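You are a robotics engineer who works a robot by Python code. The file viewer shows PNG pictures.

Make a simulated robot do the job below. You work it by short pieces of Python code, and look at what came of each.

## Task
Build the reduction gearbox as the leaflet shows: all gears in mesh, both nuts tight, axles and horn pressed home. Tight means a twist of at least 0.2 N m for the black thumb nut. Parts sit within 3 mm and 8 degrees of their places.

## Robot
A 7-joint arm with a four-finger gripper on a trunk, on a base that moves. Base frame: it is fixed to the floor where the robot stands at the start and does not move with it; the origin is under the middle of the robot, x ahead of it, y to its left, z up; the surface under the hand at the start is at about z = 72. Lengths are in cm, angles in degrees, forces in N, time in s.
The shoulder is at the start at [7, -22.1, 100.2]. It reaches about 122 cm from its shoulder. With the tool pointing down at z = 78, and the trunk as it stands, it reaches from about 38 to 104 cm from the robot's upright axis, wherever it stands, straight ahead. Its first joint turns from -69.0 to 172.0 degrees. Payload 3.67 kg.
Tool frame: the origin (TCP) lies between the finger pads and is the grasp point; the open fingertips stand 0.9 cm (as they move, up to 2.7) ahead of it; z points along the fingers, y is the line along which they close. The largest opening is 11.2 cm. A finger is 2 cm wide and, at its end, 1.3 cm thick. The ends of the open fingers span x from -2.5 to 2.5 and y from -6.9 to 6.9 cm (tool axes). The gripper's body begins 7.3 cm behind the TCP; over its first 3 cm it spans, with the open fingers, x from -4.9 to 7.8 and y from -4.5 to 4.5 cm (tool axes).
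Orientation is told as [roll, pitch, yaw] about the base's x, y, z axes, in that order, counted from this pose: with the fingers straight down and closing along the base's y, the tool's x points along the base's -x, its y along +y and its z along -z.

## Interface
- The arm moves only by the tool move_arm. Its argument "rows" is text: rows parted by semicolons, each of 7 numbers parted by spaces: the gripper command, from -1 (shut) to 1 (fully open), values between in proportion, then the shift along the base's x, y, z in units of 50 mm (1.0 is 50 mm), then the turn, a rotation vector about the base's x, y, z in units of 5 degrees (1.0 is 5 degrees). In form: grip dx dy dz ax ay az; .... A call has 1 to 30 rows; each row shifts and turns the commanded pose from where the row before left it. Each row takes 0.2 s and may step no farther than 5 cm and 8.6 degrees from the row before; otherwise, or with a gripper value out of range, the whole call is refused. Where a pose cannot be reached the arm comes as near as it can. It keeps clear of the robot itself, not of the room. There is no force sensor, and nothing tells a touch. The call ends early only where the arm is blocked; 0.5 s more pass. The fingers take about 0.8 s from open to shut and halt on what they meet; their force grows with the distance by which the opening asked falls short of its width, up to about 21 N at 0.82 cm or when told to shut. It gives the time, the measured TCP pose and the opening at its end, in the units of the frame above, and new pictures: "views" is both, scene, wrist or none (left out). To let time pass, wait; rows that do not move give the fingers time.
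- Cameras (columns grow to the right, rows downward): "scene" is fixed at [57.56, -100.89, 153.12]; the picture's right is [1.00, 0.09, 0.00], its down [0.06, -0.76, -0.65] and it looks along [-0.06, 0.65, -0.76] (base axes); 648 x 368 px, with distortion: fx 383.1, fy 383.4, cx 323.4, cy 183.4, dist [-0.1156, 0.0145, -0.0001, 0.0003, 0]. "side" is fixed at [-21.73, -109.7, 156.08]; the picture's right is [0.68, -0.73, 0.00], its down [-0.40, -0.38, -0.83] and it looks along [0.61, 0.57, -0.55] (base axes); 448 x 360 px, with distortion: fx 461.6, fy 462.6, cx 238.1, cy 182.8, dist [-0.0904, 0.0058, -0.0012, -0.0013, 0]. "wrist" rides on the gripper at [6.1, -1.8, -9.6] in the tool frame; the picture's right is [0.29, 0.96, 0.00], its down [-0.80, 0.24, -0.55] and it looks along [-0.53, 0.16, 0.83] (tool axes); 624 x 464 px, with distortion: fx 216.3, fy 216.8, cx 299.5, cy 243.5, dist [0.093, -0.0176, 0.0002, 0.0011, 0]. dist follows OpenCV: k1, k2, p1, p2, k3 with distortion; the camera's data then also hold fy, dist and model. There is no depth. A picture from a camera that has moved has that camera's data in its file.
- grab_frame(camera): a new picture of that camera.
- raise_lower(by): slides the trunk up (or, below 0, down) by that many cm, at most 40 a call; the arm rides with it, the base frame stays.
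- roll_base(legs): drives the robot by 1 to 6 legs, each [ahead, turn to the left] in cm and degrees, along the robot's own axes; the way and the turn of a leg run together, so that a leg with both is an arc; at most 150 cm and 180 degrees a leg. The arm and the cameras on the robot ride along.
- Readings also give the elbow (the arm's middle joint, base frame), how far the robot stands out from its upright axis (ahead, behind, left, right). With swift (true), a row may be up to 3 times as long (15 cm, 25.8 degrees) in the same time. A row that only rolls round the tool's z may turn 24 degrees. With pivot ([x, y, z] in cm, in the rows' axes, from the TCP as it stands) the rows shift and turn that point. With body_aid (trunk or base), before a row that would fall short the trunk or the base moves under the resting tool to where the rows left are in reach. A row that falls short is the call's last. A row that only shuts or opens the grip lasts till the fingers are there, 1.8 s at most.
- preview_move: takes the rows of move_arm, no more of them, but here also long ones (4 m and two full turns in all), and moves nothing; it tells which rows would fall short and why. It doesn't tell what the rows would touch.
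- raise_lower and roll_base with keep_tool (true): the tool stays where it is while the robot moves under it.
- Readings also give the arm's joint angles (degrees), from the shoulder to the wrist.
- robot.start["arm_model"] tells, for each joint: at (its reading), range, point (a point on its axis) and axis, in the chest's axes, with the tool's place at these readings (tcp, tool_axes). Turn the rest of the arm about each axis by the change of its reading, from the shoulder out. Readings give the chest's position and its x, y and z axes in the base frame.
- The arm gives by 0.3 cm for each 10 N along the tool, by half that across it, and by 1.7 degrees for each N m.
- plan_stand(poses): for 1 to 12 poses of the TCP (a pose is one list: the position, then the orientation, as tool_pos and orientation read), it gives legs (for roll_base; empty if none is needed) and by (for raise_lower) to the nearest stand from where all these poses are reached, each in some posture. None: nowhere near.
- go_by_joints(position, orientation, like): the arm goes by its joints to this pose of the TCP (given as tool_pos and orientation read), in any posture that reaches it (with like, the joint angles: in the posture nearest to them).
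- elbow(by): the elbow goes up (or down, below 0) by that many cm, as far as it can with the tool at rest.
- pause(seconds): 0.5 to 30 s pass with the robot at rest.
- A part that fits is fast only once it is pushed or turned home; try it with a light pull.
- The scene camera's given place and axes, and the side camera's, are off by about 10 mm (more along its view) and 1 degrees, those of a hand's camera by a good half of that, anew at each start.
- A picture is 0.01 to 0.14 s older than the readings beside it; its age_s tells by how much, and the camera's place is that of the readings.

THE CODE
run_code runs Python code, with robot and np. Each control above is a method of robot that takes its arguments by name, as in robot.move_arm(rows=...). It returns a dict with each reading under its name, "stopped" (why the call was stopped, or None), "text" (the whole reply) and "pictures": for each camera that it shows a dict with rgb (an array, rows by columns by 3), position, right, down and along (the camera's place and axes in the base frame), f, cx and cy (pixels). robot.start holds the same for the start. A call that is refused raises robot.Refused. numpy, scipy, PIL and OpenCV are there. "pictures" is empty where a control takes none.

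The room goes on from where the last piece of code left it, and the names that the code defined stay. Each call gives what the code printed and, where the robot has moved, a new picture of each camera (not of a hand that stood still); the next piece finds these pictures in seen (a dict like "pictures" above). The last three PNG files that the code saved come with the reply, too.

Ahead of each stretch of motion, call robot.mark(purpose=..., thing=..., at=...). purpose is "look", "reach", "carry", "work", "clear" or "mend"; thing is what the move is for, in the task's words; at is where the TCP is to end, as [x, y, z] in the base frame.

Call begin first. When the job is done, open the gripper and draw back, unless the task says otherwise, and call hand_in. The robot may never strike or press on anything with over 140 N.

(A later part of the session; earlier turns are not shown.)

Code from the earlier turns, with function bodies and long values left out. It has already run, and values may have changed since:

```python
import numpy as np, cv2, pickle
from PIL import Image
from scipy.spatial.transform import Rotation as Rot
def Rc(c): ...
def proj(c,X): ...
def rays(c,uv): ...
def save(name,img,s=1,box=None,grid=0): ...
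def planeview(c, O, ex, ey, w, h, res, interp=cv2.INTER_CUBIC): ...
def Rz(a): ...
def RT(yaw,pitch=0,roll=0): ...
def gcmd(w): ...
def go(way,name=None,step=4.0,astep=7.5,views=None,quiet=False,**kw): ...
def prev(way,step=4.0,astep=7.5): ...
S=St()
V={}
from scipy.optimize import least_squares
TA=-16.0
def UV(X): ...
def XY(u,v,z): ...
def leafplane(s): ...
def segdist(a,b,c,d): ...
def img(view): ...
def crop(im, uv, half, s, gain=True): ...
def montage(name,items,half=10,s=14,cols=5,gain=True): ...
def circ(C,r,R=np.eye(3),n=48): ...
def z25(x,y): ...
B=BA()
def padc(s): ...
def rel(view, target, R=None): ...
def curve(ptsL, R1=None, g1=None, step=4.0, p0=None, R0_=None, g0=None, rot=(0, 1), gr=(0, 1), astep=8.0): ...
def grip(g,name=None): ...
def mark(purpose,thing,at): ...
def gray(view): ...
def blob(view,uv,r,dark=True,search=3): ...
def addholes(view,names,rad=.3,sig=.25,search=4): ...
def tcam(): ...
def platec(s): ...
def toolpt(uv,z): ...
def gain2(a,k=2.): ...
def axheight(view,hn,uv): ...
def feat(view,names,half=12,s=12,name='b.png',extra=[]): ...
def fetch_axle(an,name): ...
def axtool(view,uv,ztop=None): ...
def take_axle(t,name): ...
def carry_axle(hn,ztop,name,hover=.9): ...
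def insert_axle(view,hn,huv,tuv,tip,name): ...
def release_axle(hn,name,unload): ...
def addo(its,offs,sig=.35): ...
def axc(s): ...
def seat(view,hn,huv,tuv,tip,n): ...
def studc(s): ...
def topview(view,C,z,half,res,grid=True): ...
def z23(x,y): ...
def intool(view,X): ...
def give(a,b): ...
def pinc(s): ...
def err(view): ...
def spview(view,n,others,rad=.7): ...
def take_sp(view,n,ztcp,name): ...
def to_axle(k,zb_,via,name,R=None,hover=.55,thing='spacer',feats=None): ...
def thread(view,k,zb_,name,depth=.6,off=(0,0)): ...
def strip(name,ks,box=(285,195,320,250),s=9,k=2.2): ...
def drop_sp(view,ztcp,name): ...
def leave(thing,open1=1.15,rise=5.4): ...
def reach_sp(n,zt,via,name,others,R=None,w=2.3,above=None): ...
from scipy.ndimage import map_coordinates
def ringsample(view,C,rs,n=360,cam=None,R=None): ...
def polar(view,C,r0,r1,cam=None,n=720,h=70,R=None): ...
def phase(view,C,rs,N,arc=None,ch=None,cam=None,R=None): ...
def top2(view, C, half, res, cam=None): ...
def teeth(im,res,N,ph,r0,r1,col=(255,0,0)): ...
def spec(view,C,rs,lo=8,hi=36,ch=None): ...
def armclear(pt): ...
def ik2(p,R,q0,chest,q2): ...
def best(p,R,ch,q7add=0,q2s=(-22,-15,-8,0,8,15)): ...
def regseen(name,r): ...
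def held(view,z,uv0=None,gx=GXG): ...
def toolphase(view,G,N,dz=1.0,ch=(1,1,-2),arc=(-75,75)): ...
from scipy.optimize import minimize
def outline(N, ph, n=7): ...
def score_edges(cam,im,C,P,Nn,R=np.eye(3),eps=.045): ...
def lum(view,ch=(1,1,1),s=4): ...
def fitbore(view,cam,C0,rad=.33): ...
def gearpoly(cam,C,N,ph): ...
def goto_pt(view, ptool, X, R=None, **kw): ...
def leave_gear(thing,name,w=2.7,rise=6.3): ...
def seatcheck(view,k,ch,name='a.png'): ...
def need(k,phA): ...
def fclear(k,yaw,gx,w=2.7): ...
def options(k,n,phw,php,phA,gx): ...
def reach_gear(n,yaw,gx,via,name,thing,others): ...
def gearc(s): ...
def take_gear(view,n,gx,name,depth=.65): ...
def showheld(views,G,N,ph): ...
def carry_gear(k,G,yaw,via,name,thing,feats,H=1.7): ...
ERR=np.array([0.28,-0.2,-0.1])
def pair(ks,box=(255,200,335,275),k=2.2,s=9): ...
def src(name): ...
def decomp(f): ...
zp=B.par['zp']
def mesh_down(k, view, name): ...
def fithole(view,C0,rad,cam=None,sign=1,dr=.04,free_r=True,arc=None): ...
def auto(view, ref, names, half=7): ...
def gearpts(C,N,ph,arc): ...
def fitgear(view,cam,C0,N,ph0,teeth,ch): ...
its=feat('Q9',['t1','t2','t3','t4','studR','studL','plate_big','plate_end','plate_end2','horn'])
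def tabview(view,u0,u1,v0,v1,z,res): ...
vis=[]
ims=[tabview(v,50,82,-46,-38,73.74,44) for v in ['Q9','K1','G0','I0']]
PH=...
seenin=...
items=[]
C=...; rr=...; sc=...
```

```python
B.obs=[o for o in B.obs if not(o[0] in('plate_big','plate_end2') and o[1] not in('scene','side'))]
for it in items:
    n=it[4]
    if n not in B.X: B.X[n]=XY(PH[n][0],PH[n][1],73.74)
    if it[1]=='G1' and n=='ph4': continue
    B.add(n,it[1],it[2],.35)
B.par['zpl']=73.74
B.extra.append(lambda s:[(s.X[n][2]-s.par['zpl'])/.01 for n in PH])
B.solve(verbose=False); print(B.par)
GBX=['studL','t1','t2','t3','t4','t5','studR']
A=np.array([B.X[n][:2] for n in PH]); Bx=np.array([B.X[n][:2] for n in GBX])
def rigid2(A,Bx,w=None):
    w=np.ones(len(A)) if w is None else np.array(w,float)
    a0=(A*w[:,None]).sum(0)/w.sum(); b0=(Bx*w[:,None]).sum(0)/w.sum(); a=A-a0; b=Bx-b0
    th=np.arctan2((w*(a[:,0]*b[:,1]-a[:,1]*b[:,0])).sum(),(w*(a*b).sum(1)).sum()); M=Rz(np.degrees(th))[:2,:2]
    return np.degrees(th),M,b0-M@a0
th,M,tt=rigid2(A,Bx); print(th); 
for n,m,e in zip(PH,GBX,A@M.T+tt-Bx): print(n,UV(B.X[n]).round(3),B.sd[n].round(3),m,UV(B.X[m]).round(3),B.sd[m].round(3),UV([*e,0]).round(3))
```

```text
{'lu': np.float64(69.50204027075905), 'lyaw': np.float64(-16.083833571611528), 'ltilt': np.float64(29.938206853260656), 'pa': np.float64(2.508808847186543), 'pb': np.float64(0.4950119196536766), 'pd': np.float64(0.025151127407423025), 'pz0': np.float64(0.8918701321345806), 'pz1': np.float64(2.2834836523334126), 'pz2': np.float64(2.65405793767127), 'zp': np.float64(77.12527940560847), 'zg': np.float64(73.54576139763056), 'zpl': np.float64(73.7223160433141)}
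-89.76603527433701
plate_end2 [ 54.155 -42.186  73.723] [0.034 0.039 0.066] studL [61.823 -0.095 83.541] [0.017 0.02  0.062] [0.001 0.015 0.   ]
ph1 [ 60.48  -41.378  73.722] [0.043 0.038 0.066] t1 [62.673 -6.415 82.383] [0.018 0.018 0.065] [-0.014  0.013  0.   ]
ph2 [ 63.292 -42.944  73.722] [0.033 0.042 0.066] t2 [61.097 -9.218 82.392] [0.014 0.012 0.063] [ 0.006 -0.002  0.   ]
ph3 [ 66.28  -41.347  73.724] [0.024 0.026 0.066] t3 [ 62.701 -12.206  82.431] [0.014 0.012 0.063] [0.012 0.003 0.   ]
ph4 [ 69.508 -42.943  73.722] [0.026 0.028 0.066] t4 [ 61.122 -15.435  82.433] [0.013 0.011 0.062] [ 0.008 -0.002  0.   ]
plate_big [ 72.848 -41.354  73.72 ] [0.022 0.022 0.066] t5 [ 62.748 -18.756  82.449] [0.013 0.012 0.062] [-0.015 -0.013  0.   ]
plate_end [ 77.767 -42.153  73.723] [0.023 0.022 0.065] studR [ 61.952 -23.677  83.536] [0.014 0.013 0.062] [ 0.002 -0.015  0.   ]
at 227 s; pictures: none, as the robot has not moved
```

```python
zp=B.par['zp']
PC=(B.X['plate_end']+B.X['plate_end2'])/2; dd=B.X['plate_end']-B.X['plate_end2']; ypl=np.degrees(np.arctan2(dd[1],dd[0])); print(PC,ypl)
R=RT(ypl+0.2); tg=PC+[0,0,1.75]
mark('reach','top plate',tg)
pc=tg-ERR+[0,0,1.6]
go(curve([XY(63.6,-29,88),XY(65.7,-41,82),pc+[0,0,1.5]],R1=R,g1=gcmd(5.8),step=3.8,rot=(0.1,0.8))+[(pc,None,None,1.5)],'R1')
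def holes(view,names,cam=None,Xs=None,show='a.png'):
    c=B.cam(view) if cam is None else cam; items=[]; out={}
    for n in names:
        C,rr,sc=fithole(view,B.X[n] if Xs is None else Xs[n],PH[n][2],cam=c,free_r=False,sign=1); out[n]=C
        items.append((n[-6:],view,proj(c,C)[0],[proj(c,circ(C,PH[n][2]))],n)); print(n,C.round(3),sc)
    montage(show,[i[:4] for i in items],half=18,s=7,cols=5); return items,out
items,_=holes('R1',['ph1','ph2','ph3','ph4','plate_big','plate_end'])
```

```text
[ 51.7818191  -58.71724999  73.72283854] -15.919070161338183
t 228.7 pos [51.69, -58.65, 77.12] ori [-0.1, 0.5, -15.9] open 5.79 q [151.2, 33.3, -27.4, 117.6, -30.8, -24.4, 3.8] chest [0.01, 0.03, 106.26] stopped None
   err [ 0.19 -0.13 -0.05] [ 0.04  0.51 -0.18]
ph1 [ 46.69  -56.41   73.722] 0.84
ph2 [ 48.939 -58.724  73.722] 0.83
ph3 [ 52.273 -57.995  73.724] 0.52
ph4 [ 54.979 -60.44   73.722] 0.53
plate_big [ 58.662 -59.815  73.72 ] 0.53
plate_end [ 63.171 -61.956  73.723] 0.36
at 229 s; pictures: scene, wrist, side, a.png
```

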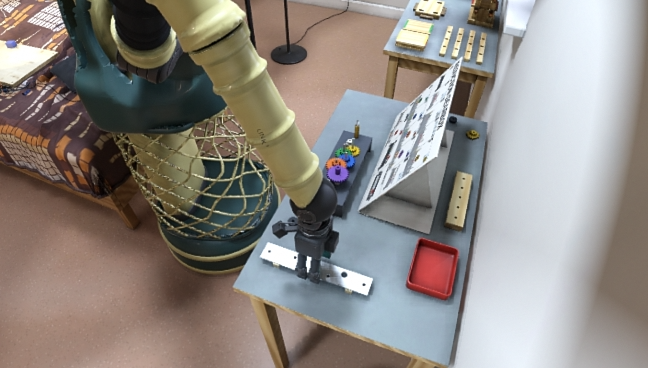

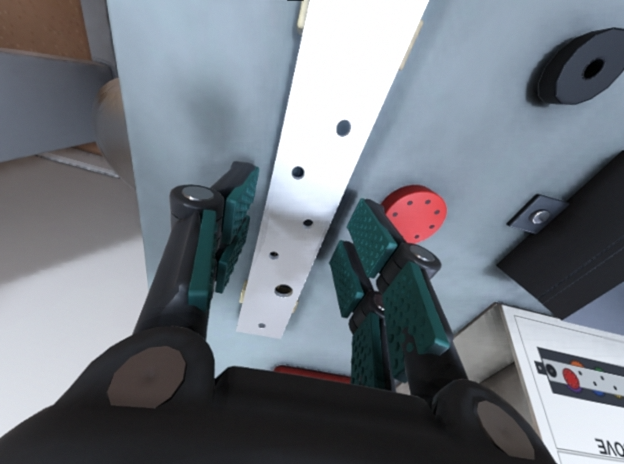

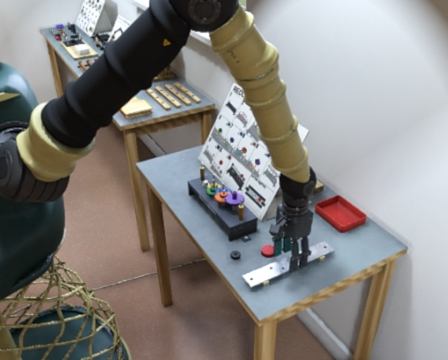

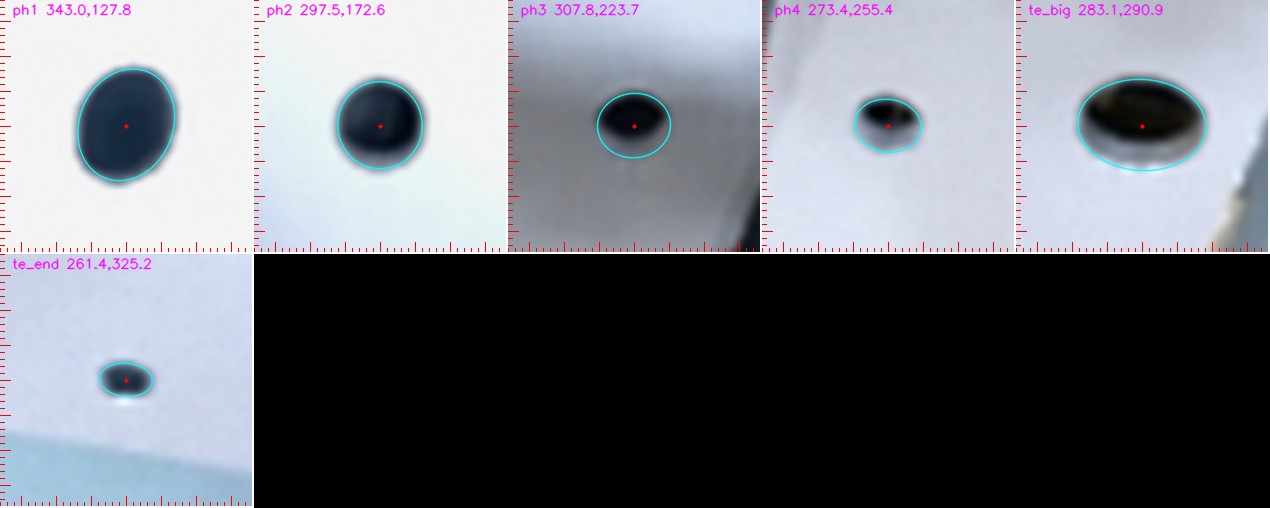

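```python
for it in items: B.add(it[4],it[1],it[2],.3 if it[4] in('ph1','ph2') else .45)
B.solve(verbose=False)
PC=(B.X['plate_end']+B.X['plate_end2'])/2
p,Rm=B.pose('R1'); t=intool('R1',PC); print(t.round(3),B.dv['R1'].round(2))
Rw=RT(ypl); e=Rot.from_matrix(Rm@Rw.T).as_rotvec(degrees=True); print(e)
Rn=Rot.from_rotvec(-e,degrees=True).as_matrix()@S.R
go([(S.p+(PC+[0,0,1.75]-p),Rn,gcmd(5.1),0.9),(None,None,None)],'R2a')
auto('R2a','R1',list(PH)); print(intool('R2a',PC).round(3))
grip(-1,'R2')
```

```text
[-0.145 -0.033  3.396] [ 0.05 -0.01 -0.04  0.    0.02 -0.01]
[0.00380423 0.5421277  0.03311511]
t 229.6 pos [51.72, -58.85, 75.47] ori [0.1, 0.0, -16.0] open 5.07 q [149.5, 34.0, -27.0, 117.2, -31.0, -22.5, 3.8] chest [-0.02, 0.03, 106.26] stopped None
   err [ 0.12 -0.26 -0.06] [ 0.1   0.51 -0.25]
{'ph1': ([-0.8, 0.06], np.float64(0.902)), 'ph2': ([-0.25, -0.74], np.float64(0.957)), 'ph3': ([-0.21, -0.59], np.float64(0.987)), 'ph4': ([-0.33, 0.08], np.float64(0.989)), 'plate_big': ([-0.21, 0.31], np.float64(0.988)), 'plate_end': ([-0.21, 0.45], np.float64(0.979))}
[0.032 0.063 1.817]
t 230.5 pos [51.75, -58.86, 75.43] ori [0.1, -0.3, -15.9] open 4.36 q [149.5, 34.0, -27.1, 117.3, -31.0, -22.1, 3.8] chest [-0.01, 0.04, 106.25] stopped None
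at 231 s; pictures: scene, wrist, side
```

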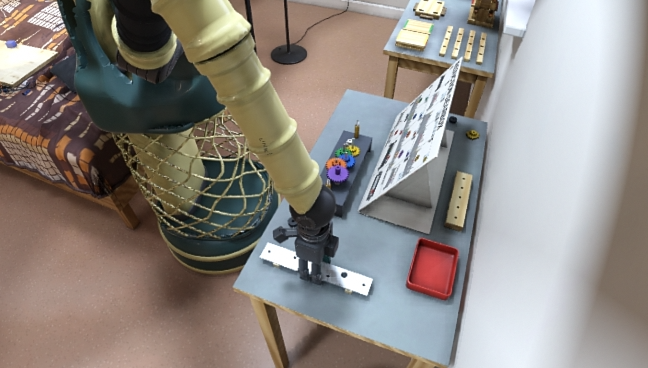

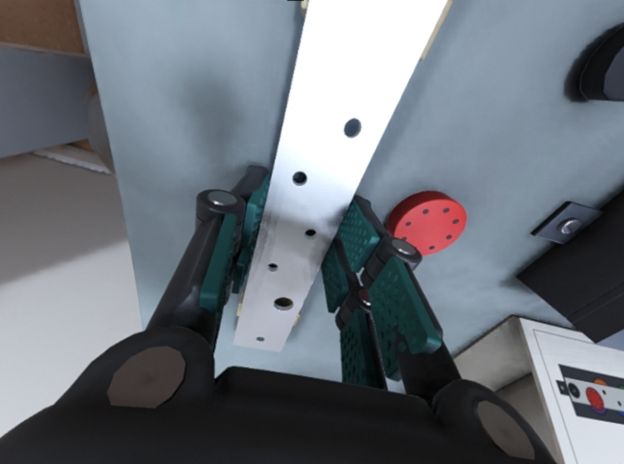

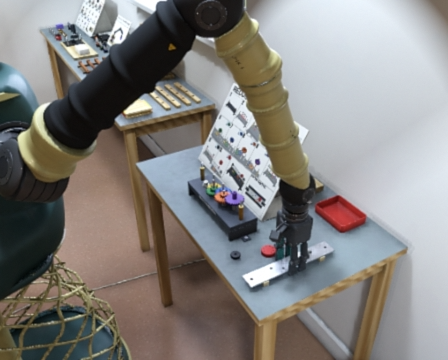

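```python
from scipy.ndimage import spline_filter
def track(ref,ua,view,ub,half=7):
    ga=gray(ref).astype(float); co=spline_filter(gray(view).astype(float))
    Y,X=np.mgrid[-half:half+1,-half:half+1]; W=np.exp(-(X*X+Y*Y)/(2*(half*.6)**2))
    A=map_coordinates(ga,[Y+ua[1],X+ua[0]],order=3); A=A-(A*W).sum()/W.sum(); A/=np.sqrt((A*A*W).sum())
    def f(x):
        P=map_coordinates(co,[Y+x[1],X+x[0]],order=3,prefilter=False); P=P-(P*W).sum()/W.sum(); return -(P*A*W).sum()/np.sqrt((P*P*W).sum())
    s=minimize(f,ub,method='Nelder-Mead',options=dict(xatol=.01,fatol=1e-6,initial_simplex=np.array(ub)+np.array([[0,0],[.7,0],[0,.7]])))
    return s.x,-s.fun
PT0={n:intool('R2a',B.X[n]) for n in PH}   # holes in the tool frame just before the grip
HN=['ph1','ph2','ph3','ph4','plate_big','plate_end']
def plate_from(uv,sig=None,prior=(.3,.3,.08,.5,.5,1.)):
    tc=tcam(); c0=(PT0['plate_end']+PT0['plate_end2'])/2
    def T(x,P): return Rot.from_rotvec(x[3:],degrees=True).apply(P-c0)+c0+x[:3]
    def f(x): return np.r_[np.concatenate([(proj(tc,T(x,PT0[n]))[0]-uv[n])/(.2 if sig is None else sig[n]) for n in uv]),x/np.array(prior)]
    s=least_squares(f,np.zeros(6),loss='soft_l1'); print('plate shift',s.x.round(3),'res',np.abs(s.fun[:-6]).max().round(2))
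    return {n:T(s.x,PT0[n]) for n in PH}
uv={}
for n in HN:
    ua=proj(tcam(),PT0[n])[0]; uv[n],sc=track('R2a',ua,'R2',ua,half=11 if n in('ph1','plate_big') else 8); print(n,(uv[n]-ua).round(2),round(sc,3))
PT=plate_from(uv); print({n:PT[n].round(3) for n in PT})
def platetarget(PT,h):
    # tool pose that puts the holes over studs and axles, the plate level with its top at height h
    A=np.array([PT[n] for n in PH]); Bx=np.array([[*B.X[m][:2],h] for m in GBX]); w=np.array([4,1,1,1,1,1,4.])
    a0=(A*w[:,None]).sum(0)/w.sum(); b0=(Bx*w[:,None]).sum(0)/w.sum()
    R_,_=Rot.align_vectors(Bx-b0,A-a0,w); R_=R_.as_matrix(); return b0-R_@a0,R_
pT,RTg=platetarget(PT,83.54+0.3+0.6); print(pT,Rot.from_matrix(RTg@RT(-105.7).T).as_rotvec(degrees=True))
prev([(S.p+[0,0,3],None,None),(XY(64.5,-34,87.5),RT(-50),None),(XY(62,-16,88),RTg,None),(pT,None,None),(pT-[0,0,2.5],None,None)])
```

```text
ph1 [-0.52 -1.27] 0.998
ph2 [-0.82 -0.84] 0.997
ph3 [-0.76 -0.61] 0.996
ph4 [-0.72 -0.65] 0.993
plate_big [-0.55 -0.68] 0.998
plate_end [-0.47 -1.  ] 0.994
plate shift [ 0.041 -0.058 -0.021 -0.024  0.356  0.008] res 0.41
{'plate_end2': array([1.1868e+01, 1.1000e-02, 1.7350e+00]), 'ph1': array([5.537, 0.809, 1.771]), 'ph2': array([ 2.769, -0.781,  1.785]), 'ph3': array([-0.232,  0.82 ,  1.801]), 'ph4': array([-3.471, -0.785,  1.816]), 'plate_big': array([-6.814,  0.804,  1.836]), 'plate_end': array([-1.1732e+01, -4.0000e-03,  1.8590e+00])}
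[ 56.19390887 -28.54316145  86.23816244] [-0.30703048  0.01320032  0.03995199]
every row is in reach
at 231 s; pictures: scene, wrist, side
```

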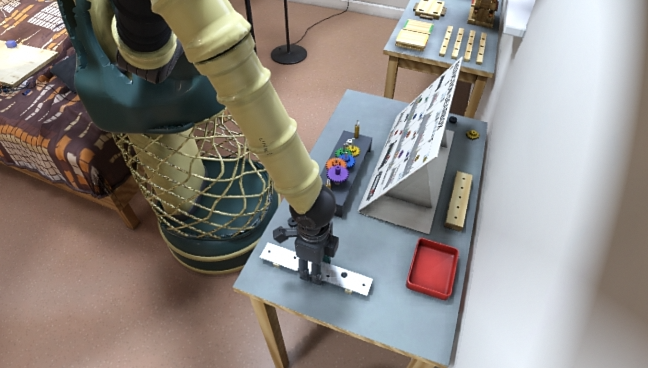

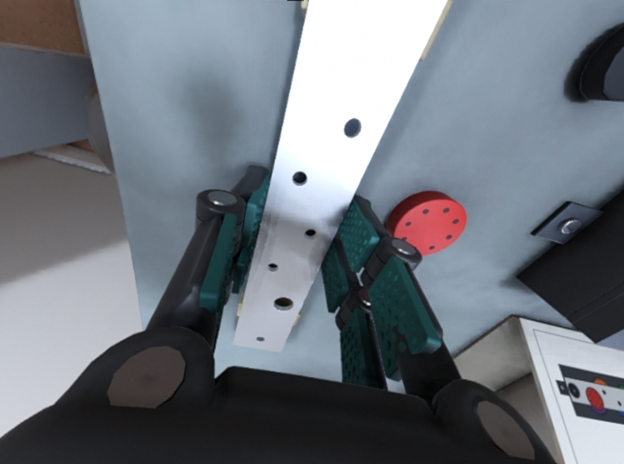

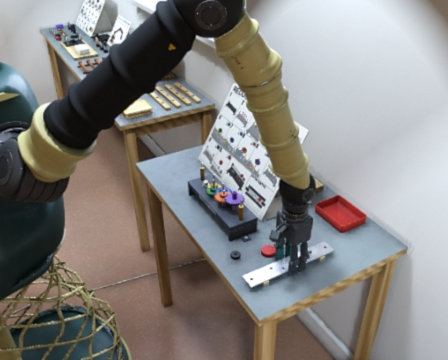

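```python
Rc_=Rot.from_rotvec([0.1,-0.3,0.2],degrees=True).as_matrix()@RTg
pc=pT-ERR; p1=S.p+[0,0,1.5]
way=[(p1,None,None,1.0)]+curve([XY(65.4,-40.5,84),XY(63.8,-30,87.8),XY(62.1,-16,87.8),pc+[0,0,.7]],p0=p1,R1=Rc_,step=3.0,rot=(0.12,0.88),astep=7)+[(pc,None,None,.7)]
# swept check of the plate against studs, hub, leaflet
gx,gy=np.meshgrid(np.linspace(-13.3,13.3,40),np.linspace(-2.2,2.2,7)); PP=np.c_[gx.ravel(),gy.ravel(),np.full(gx.size,2.15)]
obs=np.array([B.X['studL'],B.X['studR'],B.X['t5']+[0,0,.9]]); R_=S.R; mins=[]
for w in way:
    R_=R_ if w[1] is None else w[1]; W=PP@R_.T+w[0]+ERR; U=W@Rz(-TA).T
    dl=np.where(U[:,1]>-23.5,69.5+(U[:,2]-72.5)*np.tan(np.radians(30))-U[:,0],99).min()
    mins.append((round(np.linalg.norm(W[:,None]-obs[None],axis=2).min(),1),round(dl,1)))
print(len(way),mins)
mark('carry','top plate',pT-[0,0,2.3])
go(way,'R3')
its=feat('R3',['studR','cR1','cR2','cL2','horn','nut1','t1','t2','t3','t4'])
```

```text
18 [(np.float64(18.6), np.float64(99.0)), (np.float64(17.1), np.float64(99.0)), (np.float64(15.6), np.float64(99.0)), (np.float64(13.6), np.float64(99.0)), (np.float64(11.1), np.float64(99.0)), (np.float64(8.4), np.float64(99.0)), (np.float64(5.9), np.float64(99.0)), (np.float64(3.7), np.float64(20.5)), (np.float64(2.2), np.float64(16.9)), (np.float64(2.0), np.float64(14.2)), (np.float64(2.0), np.float64(12.4)), (np.float64(2.0), np.float64(11.5)), (np.float64(2.0), np.float64(11.1)), (np.float64(2.0), np.float64(11.2)), (np.float64(2.1), np.float64(11.9)), (np.float64(2.0), np.float64(12.4)), (np.float64(1.2), np.float64(12.4)), (np.float64(0.5), np.float64(12.0))]
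t 234.7 pos [56.13, -28.51, 86.12] ori [0.0, 0.1, -105.4] open 4.36 q [151.9, -5.7, -11.8, 129.4, 24.8, -25.9, 75.0] chest [-0.0, 0.03, 106.24] stopped None
   err [ 0.22 -0.17 -0.22] [0.3  0.26 0.06]
at 235 s; pictures: scene, wrist, side, b.png
```

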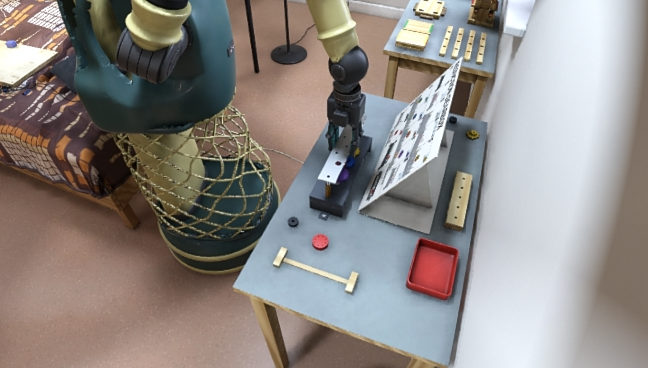

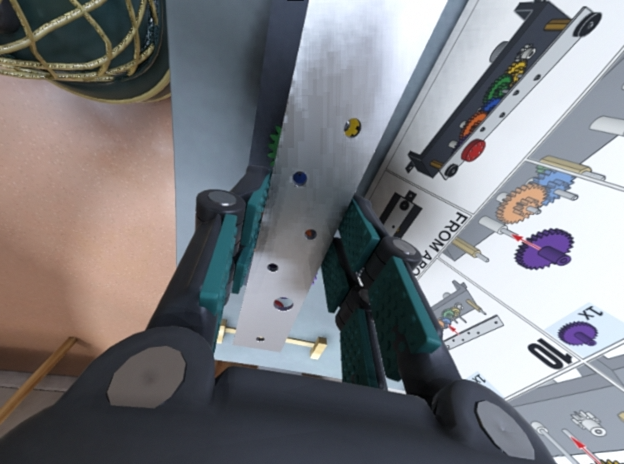

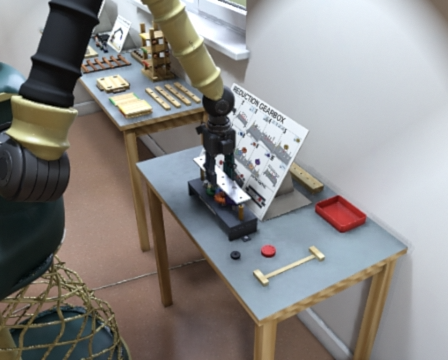

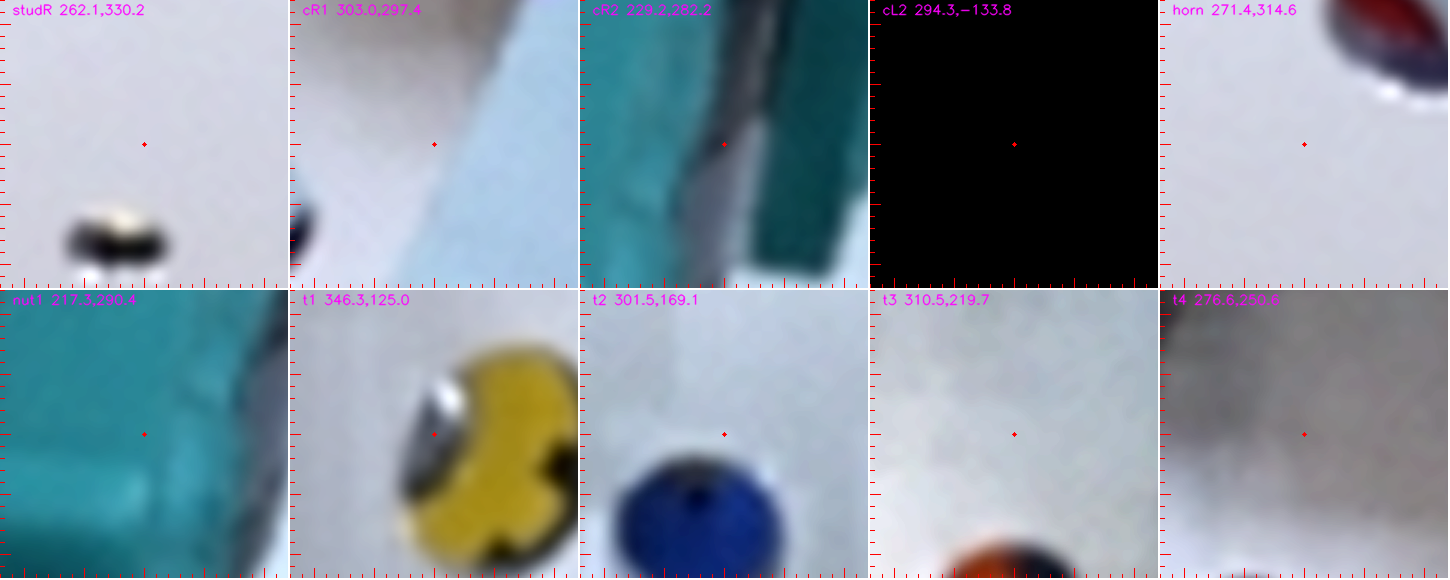

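```python
for f in B.extra:
    try: decomp(f)
    except Exception as e: print(e)
print(len([k for k in B.X if k.startswith('lf')]), sorted({o[1] for o in B.obs if o[0].startswith('lf')}), len(B.obs))
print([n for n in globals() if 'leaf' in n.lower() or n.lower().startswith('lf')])
import time
t0=time.time(); B.solve(verbose=False); print(time.time()-t0, B.par)
```

```text
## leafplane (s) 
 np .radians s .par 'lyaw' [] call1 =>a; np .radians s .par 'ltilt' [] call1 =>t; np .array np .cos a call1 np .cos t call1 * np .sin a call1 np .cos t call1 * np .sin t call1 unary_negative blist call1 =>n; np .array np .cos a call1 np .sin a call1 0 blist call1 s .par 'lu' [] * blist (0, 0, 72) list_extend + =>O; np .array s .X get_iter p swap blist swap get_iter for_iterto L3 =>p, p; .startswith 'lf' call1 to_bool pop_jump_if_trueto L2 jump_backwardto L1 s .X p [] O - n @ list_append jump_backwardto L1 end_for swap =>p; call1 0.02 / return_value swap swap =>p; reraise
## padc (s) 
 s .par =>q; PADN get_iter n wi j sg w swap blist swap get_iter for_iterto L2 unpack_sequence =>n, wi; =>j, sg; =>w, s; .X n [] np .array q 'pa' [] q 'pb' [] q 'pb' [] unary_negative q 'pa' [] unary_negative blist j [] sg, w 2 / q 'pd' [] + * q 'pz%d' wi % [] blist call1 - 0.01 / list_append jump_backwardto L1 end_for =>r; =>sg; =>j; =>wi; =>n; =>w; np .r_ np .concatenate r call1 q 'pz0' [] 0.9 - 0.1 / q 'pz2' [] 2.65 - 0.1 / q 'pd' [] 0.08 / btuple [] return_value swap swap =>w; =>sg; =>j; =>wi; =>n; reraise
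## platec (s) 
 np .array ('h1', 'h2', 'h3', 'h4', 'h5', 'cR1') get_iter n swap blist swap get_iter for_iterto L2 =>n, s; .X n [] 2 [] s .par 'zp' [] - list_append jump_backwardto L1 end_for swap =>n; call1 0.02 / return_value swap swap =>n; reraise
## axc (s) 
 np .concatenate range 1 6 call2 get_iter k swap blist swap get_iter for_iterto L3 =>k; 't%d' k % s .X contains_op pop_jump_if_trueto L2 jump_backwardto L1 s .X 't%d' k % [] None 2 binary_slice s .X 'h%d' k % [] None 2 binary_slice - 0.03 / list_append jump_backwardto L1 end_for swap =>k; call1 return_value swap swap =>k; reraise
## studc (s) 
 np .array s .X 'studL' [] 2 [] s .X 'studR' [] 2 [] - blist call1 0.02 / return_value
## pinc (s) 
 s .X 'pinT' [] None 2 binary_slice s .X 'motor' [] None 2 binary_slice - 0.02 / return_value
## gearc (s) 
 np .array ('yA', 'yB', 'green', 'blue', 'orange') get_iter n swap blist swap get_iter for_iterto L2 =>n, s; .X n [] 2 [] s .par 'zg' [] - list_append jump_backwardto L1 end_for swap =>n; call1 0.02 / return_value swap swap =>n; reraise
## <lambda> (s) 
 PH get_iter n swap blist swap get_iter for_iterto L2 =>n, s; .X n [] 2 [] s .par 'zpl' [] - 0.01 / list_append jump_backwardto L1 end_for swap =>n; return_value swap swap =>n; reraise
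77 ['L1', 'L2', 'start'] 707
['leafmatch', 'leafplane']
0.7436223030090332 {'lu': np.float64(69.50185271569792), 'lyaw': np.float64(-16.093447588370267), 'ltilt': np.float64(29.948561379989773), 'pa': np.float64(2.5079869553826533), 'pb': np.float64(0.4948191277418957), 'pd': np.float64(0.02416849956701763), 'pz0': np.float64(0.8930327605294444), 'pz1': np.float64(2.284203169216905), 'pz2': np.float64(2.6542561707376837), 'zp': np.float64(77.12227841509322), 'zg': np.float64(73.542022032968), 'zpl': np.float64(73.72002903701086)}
at 235 s; pictures: none, as the robot has not moved
```

```python
def leafpl():
    a=np.radians(B.par['lyaw']); t=np.radians(B.par['ltilt']); n=np.array([np.cos(a)*np.cos(t),np.sin(a)*np.cos(t),-np.sin(t)]); O=np.array([np.cos(a),np.sin(a),0])*B.par['lu']+[0,0,72]; return O,n
def onleaf(c,uv):
    O,n=leafpl(); d=rays(c,uv); t=((O-c['position'])@n)/(d@n); return c['position']+d*t[:,None]
CO={}
def coef(v):
    if v not in CO: CO[v]=spline_filter(cv2.GaussianBlur(gray(v).astype(np.float32),(0,0),.5).astype(float))
    return CO[v]
def leaf_match_pt(view,uv,ref,half=8):
    # patch round uv in view, carried over the leaflet's plane into ref
    c=B.cam(view); cr=B.cam(ref); Y,X=np.mgrid[-half:half+1,-half:half+1]; W=np.exp(-(X*X+Y*Y)/(2*(half*.6)**2)).ravel()
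    g=np.c_[X.ravel()+uv[0],Y.ravel()+uv[1]]; P=onleaf(c,g); Yc=(P-cr['position'])@Rc(cr).T
    if Yc[:,2].min()<3 or (np.hypot(Yc[:,0],Yc[:,1])/Yc[:,2]).max()>1.5: return None
    q=proj(cr,P)
    if q.min()<3 or q[:,0].max()>620 or q[:,1].max()>460: return None
    sc=np.sqrt(abs(np.cross(q[1]-q[0],q[2*half+1]-q[0])))
    ga=gray(view).astype(np.float32); ga=cv2.GaussianBlur(ga,(0,0),max(.5,.8/sc*.9))
    A=map_coordinates(ga,[g[:,1],g[:,0]],order=1); A=A-(A*W).sum()/W.sum(); A/=np.sqrt((A*A*W).sum()); co=coef(ref)
    def f(x):
        Pq=map_coordinates(co,[q[:,1]+x[1],q[:,0]+x[0]],order=3,prefilter=False); Pq=Pq-(Pq*W).sum()/W.sum(); return -(Pq*A*W).sum()/np.sqrt((Pq*Pq*W).sum()+1e-9)
    s=minimize(f,[0,0],method='Nelder-Mead',options=dict(xatol=.02,fatol=1e-5,initial_simplex=np.array([[0,0],[.8,0],[0,.8]])))
    if -s.fun<.93 or np.abs(s.x).max()>3.5: return None
    return q[len(q)//2]+s.x,s.x,-s.fun,sc
c=B.cam('R3'); mask=np.zeros((464,624),np.uint8)
cv2.fillPoly(mask,[np.array([[480,10],[612,10],[612,420],[560,420],[465,365],[440,290],[425,235],[385,190]])],255)
pts=cv2.goodFeaturesToTrack(gray('R3').astype(np.float32),40,.02,16,mask=mask,blockSize=7)[:,0]
refs=['O3','O5','O6','O7','Q3','Q9','P1','P2','R1','Q1','P3','N9']
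cnt=0; LFR=[]
for i,uv_ in enumerate(pts):
    ms={r_:leaf_match_pt('R3',uv_,r_) for r_ in refs}; ms={k:m for k,m in ms.items() if m is not None}
    if len(ms)>=2:
        n='lfR%d'%i; B.X[n]=onleaf(c,uv_)[0]; B.add(n,'R3',uv_,.3); LFR.append(n)
        for k,m in ms.items(): B.add(n,k,m[0],.4)
    print(i,uv_,{k:m[1].round(1).tolist() for k,m in ms.items()})
B.solve(verbose=False); print(B.dv['R3'].round(3),B.par)
```

```text
0 [454. 226.] {'O3': [0.3, 1.1], 'O5': [0.2, 0.9], 'O6': [-0.2, -0.1], 'O7': [0.1, 1.0], 'P3': [0.1, 1.0], 'N9': [0.0, 1.0]}
1 [531. 347.] {'O7': [0.3, 1.0], 'Q9': [0.3, 1.0]}
2 [599.  14.] {}
3 [585. 311.] {'O7': [0.2, 0.9], 'Q9': [0.2, 1.0]}
4 [568. 356.] {}
5 [568. 252.] {'O3': [0.5, 0.8], 'O5': [0.3, 0.9], 'O7': [-0.0, 0.8], 'Q9': [0.1, 0.9], 'N9': [0.1, 0.8]}
6 [519. 240.] {'O3': [0.3, 1.1], 'O5': [0.1, 1.1], 'O6': [-0.2, -0.2], 'O7': [0.2, 0.9], 'P3': [0.2, 1.0], 'N9': [0.1, 1.1]}
7 [594. 342.] {}
8 [575.  34.] {}
9 [455. 166.] {'N9': [0.0, 1.0]}
10 [454. 321.] {'Q3': [0.2, 1.5], 'Q9': [0.1, 1.1]}
11 [522.  20.] {'O3': [0.1, 0.8], 'O5': [0.1, 1.0], 'O6': [-0.3, 0.1], 'Q3': [0.3, 1.2], 'P3': [0.1, 2.9]}
12 [538. 211.] {'O7': [-0.1, 0.6], 'P3': [0.2, 0.9], 'N9': [0.2, 0.9]}
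13 [576. 197.] {'P3': [0.2, 1.0], 'N9': [0.1, 0.9]}
14 [440. 248.] {'O3': [0.2, 1.1], 'O5': [0.2, 0.9], 'O6': [-0.2, 0.1], 'O7': [0.2, 1.0], 'Q9': [0.1, 1.1], 'P3': [0.2, 1.0]}
15 [550. 265.] {'O3': [0.6, 1.0], 'O5': [0.4, 1.0], 'O7': [0.3, 0.8], 'Q9': [0.1, 0.8], 'N9': [0.1, 1.2]}
16 [482. 129.] {'N9': [-0.1, 0.9]}
17 [571.  18.] {}
18 [502. 115.] {}
19 [516.  92.] {}
20 [497. 320.] {'O3': [0.5, 1.2], 'O5': [0.4, 1.2], 'O7': [0.3, 0.9], 'Q3': [0.3, 1.3], 'Q9': [0.2, 1.1]}
21 [439. 174.] {'N9': [0.1, 0.9]}
22 [573. 178.] {'N9': [0.1, 1.0]}
23 [554. 365.] {}
24 [537.  77.] {}
25 [463. 284.] {'O3': [0.4, 1.0], 'O5': [0.2, 1.0], 'O6': [0.1, -0.5], 'O7': [0.3, 0.8], 'Q3': [0.2, 1.3], 'Q9': [0.2, 1.0], 'P3': [0.3, 1.1]}
26 [410. 153.] {'N9': [-0.1, 1.1]}
27 [579. 374.] {}
28 [532.  50.] {}
29 [420. 208.] {'O3': [0.0, 1.1], 'O5': [-0.0, 0.9], 'O6': [-0.3, 0.2], 'O7': [-0.1, 0.9], 'P3': [-0.1, 1.0], 'N9': [-0.1, 1.0]}
30 [536. 233.] {'O3': [0.1, 1.0], 'O5': [0.2, 1.0], 'O6': [-0.4, 0.1], 'O7': [0.4, 1.1], 'P3': [0.2, 1.0], 'N9': [0.0, 1.1]}
31 [477. 247.] {'O3': [0.4, 1.0], 'O5': [0.2, 1.0], 'O6': [-0.2, -0.2], 'O7': [0.2, 0.9], 'Q9': [0.0, 1.0], 'P3': [0.1, 1.0], 'N9': [0.1, 1.1]}
32 [584. 162.] {'N9': [0.0, 0.8]}
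33 [506. 226.] {'O3': [0.3, 0.8], 'O5': [0.3, 0.8], 'O6': [-0.3, -0.2], 'O7': [0.1, 0.5], 'P3': [0.2, 1.0], 'N9': [0.1, 1.1]}
34 [516. 256.] {'O3': [0.4, 1.0], 'O5': [0.4, 1.0], 'O7': [0.3, 1.0], 'Q9': [0.3, 0.9], 'P3': [0.3, 1.0], 'N9': [0.2, 1.1]}
35 [571. 236.] {'O3': [0.2, 0.9], 'O5': [0.1, 1.0], 'O7': [0.1, 0.8], 'N9': [0.1, 1.0]}
36 [603. 176.] {'N9': [0.0, 1.0]}
37 [452. 144.] {'N9': [-0.0, 1.0]}
38 [487. 260.] {'O3': [0.4, 1.0], 'O5': [0.2, 0.9], 'O6': [-0.1, -0.3], 'O7': [0.4, 0.6], 'Q9': [0.1, 1.1], 'P3': [0.1, 1.3], 'N9': [0.0, 1.3]}
39 [468. 332.] {'Q3': [0.3, 1.4], 'Q9': [0.3, 1.1]}
[ 0.077 -0.013  0.029 -0.023 -0.033  0.003] {'lu': np.float64(69.45358209900535), 'lyaw': np.float64(-16.047945014070674), 'ltilt': np.float64(29.97900615943698), 'pa': np.float64(2.508707387298728), 'pb': np.float64(0.4949725731536623), 'pd': np.float64(0.025080021398309463), 'pz0': np.float64(0.8940653120889805), 'pz1': np.float64(2.2860050040838966), 'pz2': np.float64(2.6559635141611673), 'zp': np.float64(77.12077333259677), 'zg': np.float64(73.5414815038256), 'zpl': np.float64(73.717198366825)}
at 235 s; pictures: none, as the robot has not moved
```

```python
def plate_outline(PT):
    a=PT['plate_end2']; b=PT['plate_end']; ex=(a-b)/np.linalg.norm(a-b); ez=np.cross(ex,PT['ph1']-PT['ph2']); ez/=np.linalg.norm(ez); ez*=np.sign(ez[2]); ey=np.cross(ez,ex); c0=(a+b)/2
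    s=np.linspace(-13.3,8,60)[:,None]; w=np.linspace(-2.2,2.2,10)[:,None]
    return np.vstack([c0+s[::-1]*ex-2.2*ey,c0-13.3*ex+w*ey,c0+s*ex+2.2*ey])
def showplate(views,PT):
    tc=tcam(); items=[]
    for v in views:
        for n in HN: items.append((n[-6:]+' '+v,v,proj(tc,PT[n])[0],[proj(tc,circ(PT[n],PH[n][2])),proj(tc,plate_outline(PT))]))
        O=plate_outline(PT)
        items.append(('corner',v,proj(tc,O[60])[0],[proj(tc,O)]))
    montage('a.png',items,half=12,s=8,cols=7)
showplate(['R2','R3'],PT)
def offs(view,PT,quiet=False):
    p,Rm=B.pose(view); out=[]
    for n,m in zip(PH,GBX):
        W=p+Rm@PT[n]; e=B.X[m]-W; out.append(e)
        if not quiet: print(m,'offset uv',UV(e).round(3)[:2],'gap under plate',round(-e[2]-.3,2))
    return np.array(out)
offs('R3',PT);
for n in HN:
    C,rr,sc=fithole('R3',PT[n],PH[n][2],cam=tcam(),free_r=False,sign=0); C2,_,_=fithole('R2',PT[n],PH[n][2],cam=tcam(),free_r=False,sign=0); print(n,(C-PT[n]).round(3),(C2-PT[n]).round(3))
```

```text
studL offset uv [ 0.106 -0.075] gap under plate 0.72
t1 offset uv [ 0.089 -0.072] gap under plate 1.83
t2 offset uv [ 0.074 -0.092] gap under plate 1.8
t3 offset uv [ 0.044 -0.096] gap under plate 1.75
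t4 offset uv [ 0.035 -0.069] gap under plate 1.72
t5 offset uv [ 0.036 -0.065] gap under plate 1.68
studR offset uv [-0.005 -0.058] gap under plate 0.56
ph1 [0.034 0.02  0.   ] [0.023 0.025 0.   ]
ph2 [0.007 0.016 0.   ] [-0.003  0.001  0.   ]
ph3 [-0.011  0.005  0.   ] [-0.029 -0.013  0.   ]
ph4 [-0.011 -0.006  0.   ] [-0.023  0.006  0.   ]
plate_big [0.019 0.004 0.   ] [-0.038  0.029  0.   ]
plate_end [ 0.031 -0.003  0.   ] [-0.019  0.01   0.   ]
at 235 s; pictures: a.png
```

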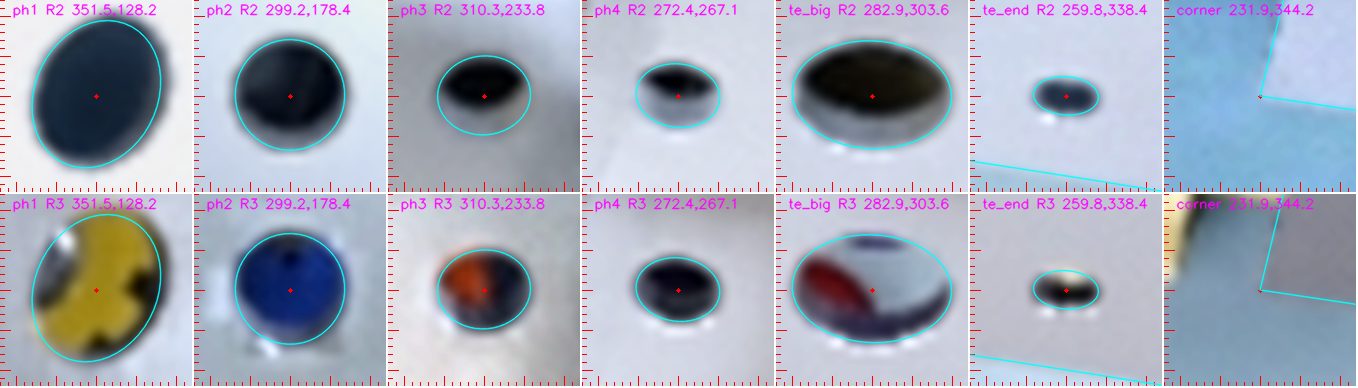

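```python
def plate_corr(view,PT):
    p,Rm=B.pose(view); W=np.array([p+Rm@PT[n] for n in PH]); Bx=np.array([B.X[m] for m in GBX])
    th,M,tt=rigid2(W[:,:2],Bx[:,:2],[4,1,1,1,1,1,4]); d=np.r_[M@p[:2]+tt-p[:2],0]
    return th,d
def leafauto(view,ref='R3'):
    ca=B.cam(ref); cb=B.cam(view); res=[]
    for n in LFR:
        ua=[o for o in B.obs if o[0]==n and o[1]==ref]
        if not ua: continue
        ua=ua[0][2]; ub=ua+proj(cb,B.X[n])[0]-proj(ca,B.X[n])[0]
        if not(10<ub[0]<613 and 10<ub[1]<453): continue
        m=leaf_match_pt(ref,ua,view)
        if m is not None: B.add(n,view,m[0],.25); res.append(m[1])
    B.solve(verbose=False); print(len(res),'leaf matches, median shift',np.median(res,0).round(2),B.dv[view].round(2))
th,d=plate_corr('R3',PT); print(th,d)
go([(S.p+d+[0,0,-0.34],Rot.from_rotvec([0,0,th],degrees=True).as_matrix()@S.R,None,.2),(None,None,None)],'R4')
leafauto('R4'); offs('R4',PT); showplate(['R3','R4'],PT)
```

```text
-0.26778257191754185 [ 0.03150719 -0.08290862  0.        ]
t 235.4 pos [56.12, -28.61, 85.9] ori [0.0, 0.1, -105.9] open 4.36 q [151.6, -5.6, -11.9, 129.3, 25.0, -25.7, 75.2] chest [0.01, 0.05, 106.24] stopped None
   err [ 0.17 -0.18 -0.1 ] [ 0.3   0.26 -0.17]
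21 leaf matches, median shift [-0.57  0.01] [ 0.05 -0.01 -0.02 -0.01  0.    0.01]
studL offset uv [-0.064  0.011] gap under plate 0.44
t1 offset uv [-0.023  0.021] gap under plate 1.56
t2 offset uv [-0.013 -0.012] gap under plate 1.53
t3 offset uv [-0.016 -0.002] gap under plate 1.47
t4 offset uv [0.004 0.01 ] gap under plate 1.46
t5 offset uv [0.036 0.029] gap under plate 1.42
studR offset uv [0.039 0.029] gap under plate 0.31
at 235 s; pictures: scene, wrist, side, a.png
```

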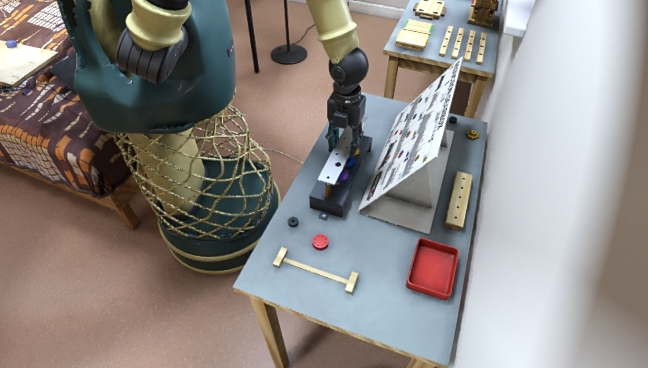

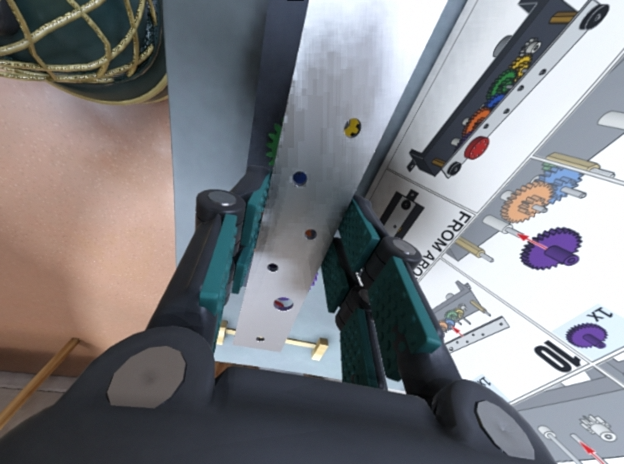

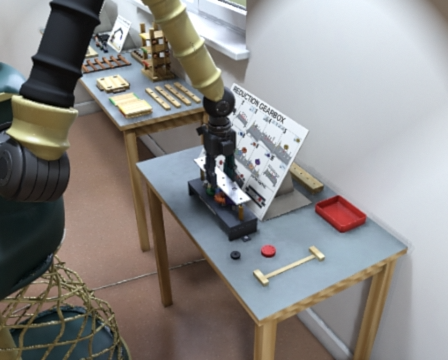

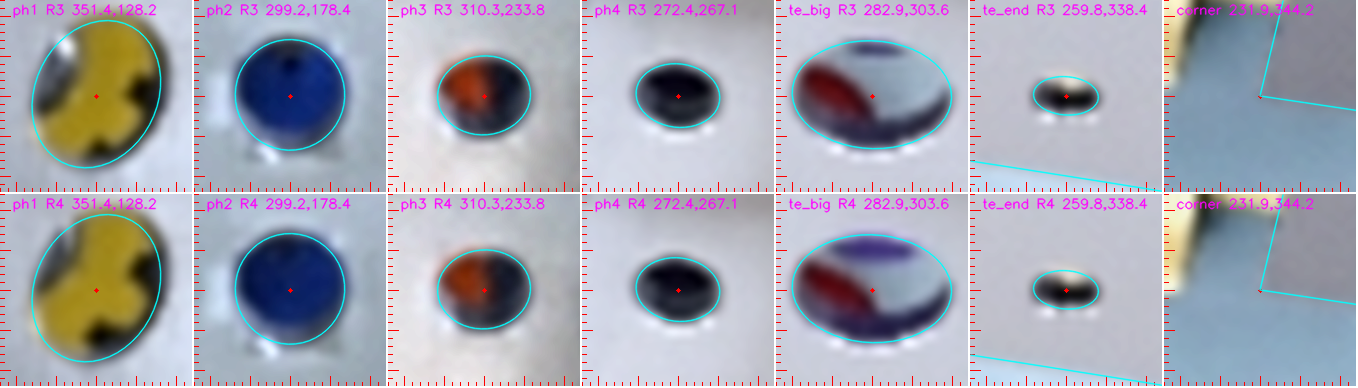

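```python
th,d=plate_corr('R4',PT); print(th,d)
go([(S.p+d+[0,0,-0.12],Rot.from_rotvec([0,0,th+0.05],degrees=True).as_matrix()@S.R,None,.2),(None,None,None)],'R5')
leafauto('R5'); offs('R5',PT);
```

```text
0.25143168161050244 [-0.00453078  0.01749564  0.        ]
t 235.9 pos [56.19, -28.55, 85.87] ori [-0.1, 0.2, -105.3] open 4.36 q [151.4, -5.5, -11.8, 129.3, 24.8, -25.4, 74.9] chest [0.02, 0.05, 106.24] stopped None
   err [ 0.25 -0.14 -0.01] [0.43 0.33 0.13]
21 leaf matches, median shift [0.6  0.27] [ 0.02 -0.01 -0.05 -0.    0.02 -0.02]
studL offset uv [ 0.05  -0.053] gap under plate 0.26
t1 offset uv [ 0.029 -0.051] gap under plate 1.38
t2 offset uv [ 0.012 -0.07 ] gap under plate 1.36
t3 offset uv [-0.019 -0.075] gap under plate 1.3
t4 offset uv [-0.031 -0.048] gap under plate 1.28
t5 offset uv [-0.031 -0.045] gap under plate 1.24
studR offset uv [-0.075 -0.037] gap under plate 0.12
at 236 s; pictures: scene, wrist, side
```

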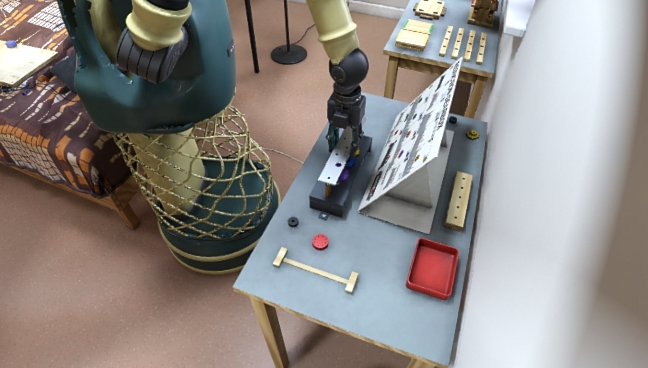

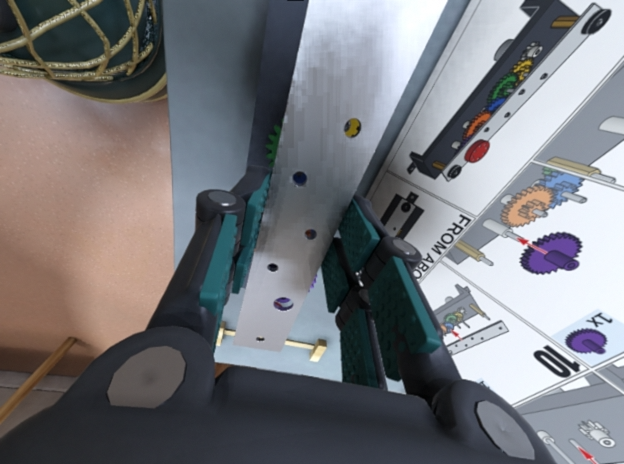

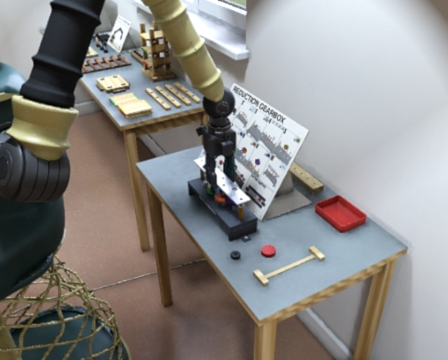

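```python
th,d=plate_corr('R5',PT); print(th,d)
go([(S.p+d,Rot.from_rotvec([0,0,-0.09],degrees=True).as_matrix()@S.R,None,.2),(None,None,None)],'R6')
leafauto('R6'); offs('R6',PT);
```

```text
-0.30267759233111197 [-0.02355851 -0.04495942  0.        ]
t 236.4 pos [56.17, -28.55, 85.88] ori [-0.1, 0.2, -105.3] open 4.36 q [151.4, -5.5, -11.8, 129.3, 24.8, -25.4, 74.9] chest [-0.0, 0.06, 106.24] stopped None
   err [ 0.25 -0.1   0.  ] [0.43 0.33 0.22]
21 leaf matches, median shift [0.59 0.19] [ 0.01 -0.01 -0.04  0.    0.01 -0.02]
studL offset uv [ 0.063 -0.045] gap under plate 0.28
t1 offset uv [ 0.043 -0.043] gap under plate 1.4
t2 offset uv [ 0.026 -0.061] gap under plate 1.37
t3 offset uv [-0.005 -0.067] gap under plate 1.32
t4 offset uv [-0.016 -0.04 ] gap under plate 1.3
t5 offset uv [-0.016 -0.037] gap under plate 1.26
studR offset uv [-0.06 -0.03] gap under plate 0.14
at 236 s; pictures: scene, wrist, side
```

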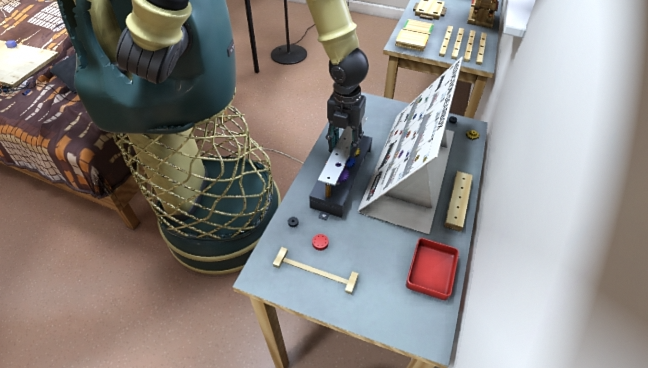

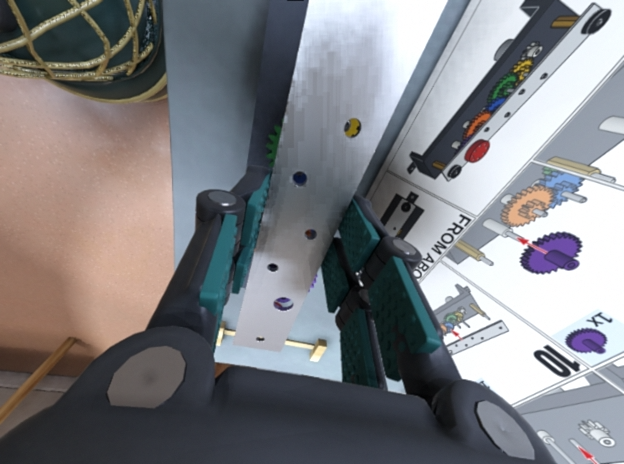

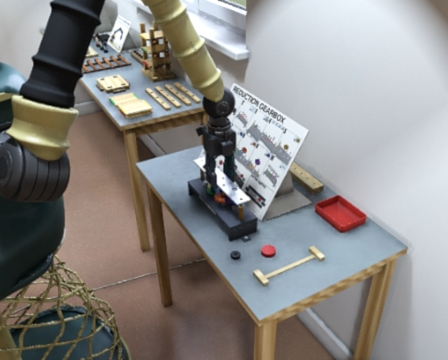

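```python
go([(S.p+[0,-0.02,-0.45],Rot.from_rotvec([0,0,-0.07],degrees=True).as_matrix()@S.R,None,.12)],'R7')
leafauto('R7'); offs('R7',PT); print(give('R7','R6')); showplate(['R6','R7'],PT)
```

```text
t 237.7 pos [56.22, -28.7, 85.38] ori [-0.1, 0.2, -105.3] open 4.36 q [150.9, -5.2, -11.7, 129.4, 24.9, -24.8, 74.7] chest [-0.0, 0.05, 106.24] stopped None
   err [ 0.3  -0.23 -0.05] [0.43 0.33 0.29]
21 leaf matches, median shift [ 0.14 -0.16] [ 0.06 -0.04 -0.04 -0.04  0.01 -0.03]
studL offset uv [0.07  0.086] gap under plate -0.17
t1 offset uv [0.052 0.088] gap under plate 0.95
t2 offset uv [0.035 0.069] gap under plate 0.93
t3 offset uv [0.005 0.064] gap under plate 0.87
t4 offset uv [-0.006  0.091] gap under plate 0.85
t5 offset uv [-0.005  0.094] gap under plate 0.81
studR offset uv [-0.047  0.101] gap under plate -0.31
[-0.04 -0.11 -0.  ]
at 238 s; pictures: scene, wrist, side, a.png
```

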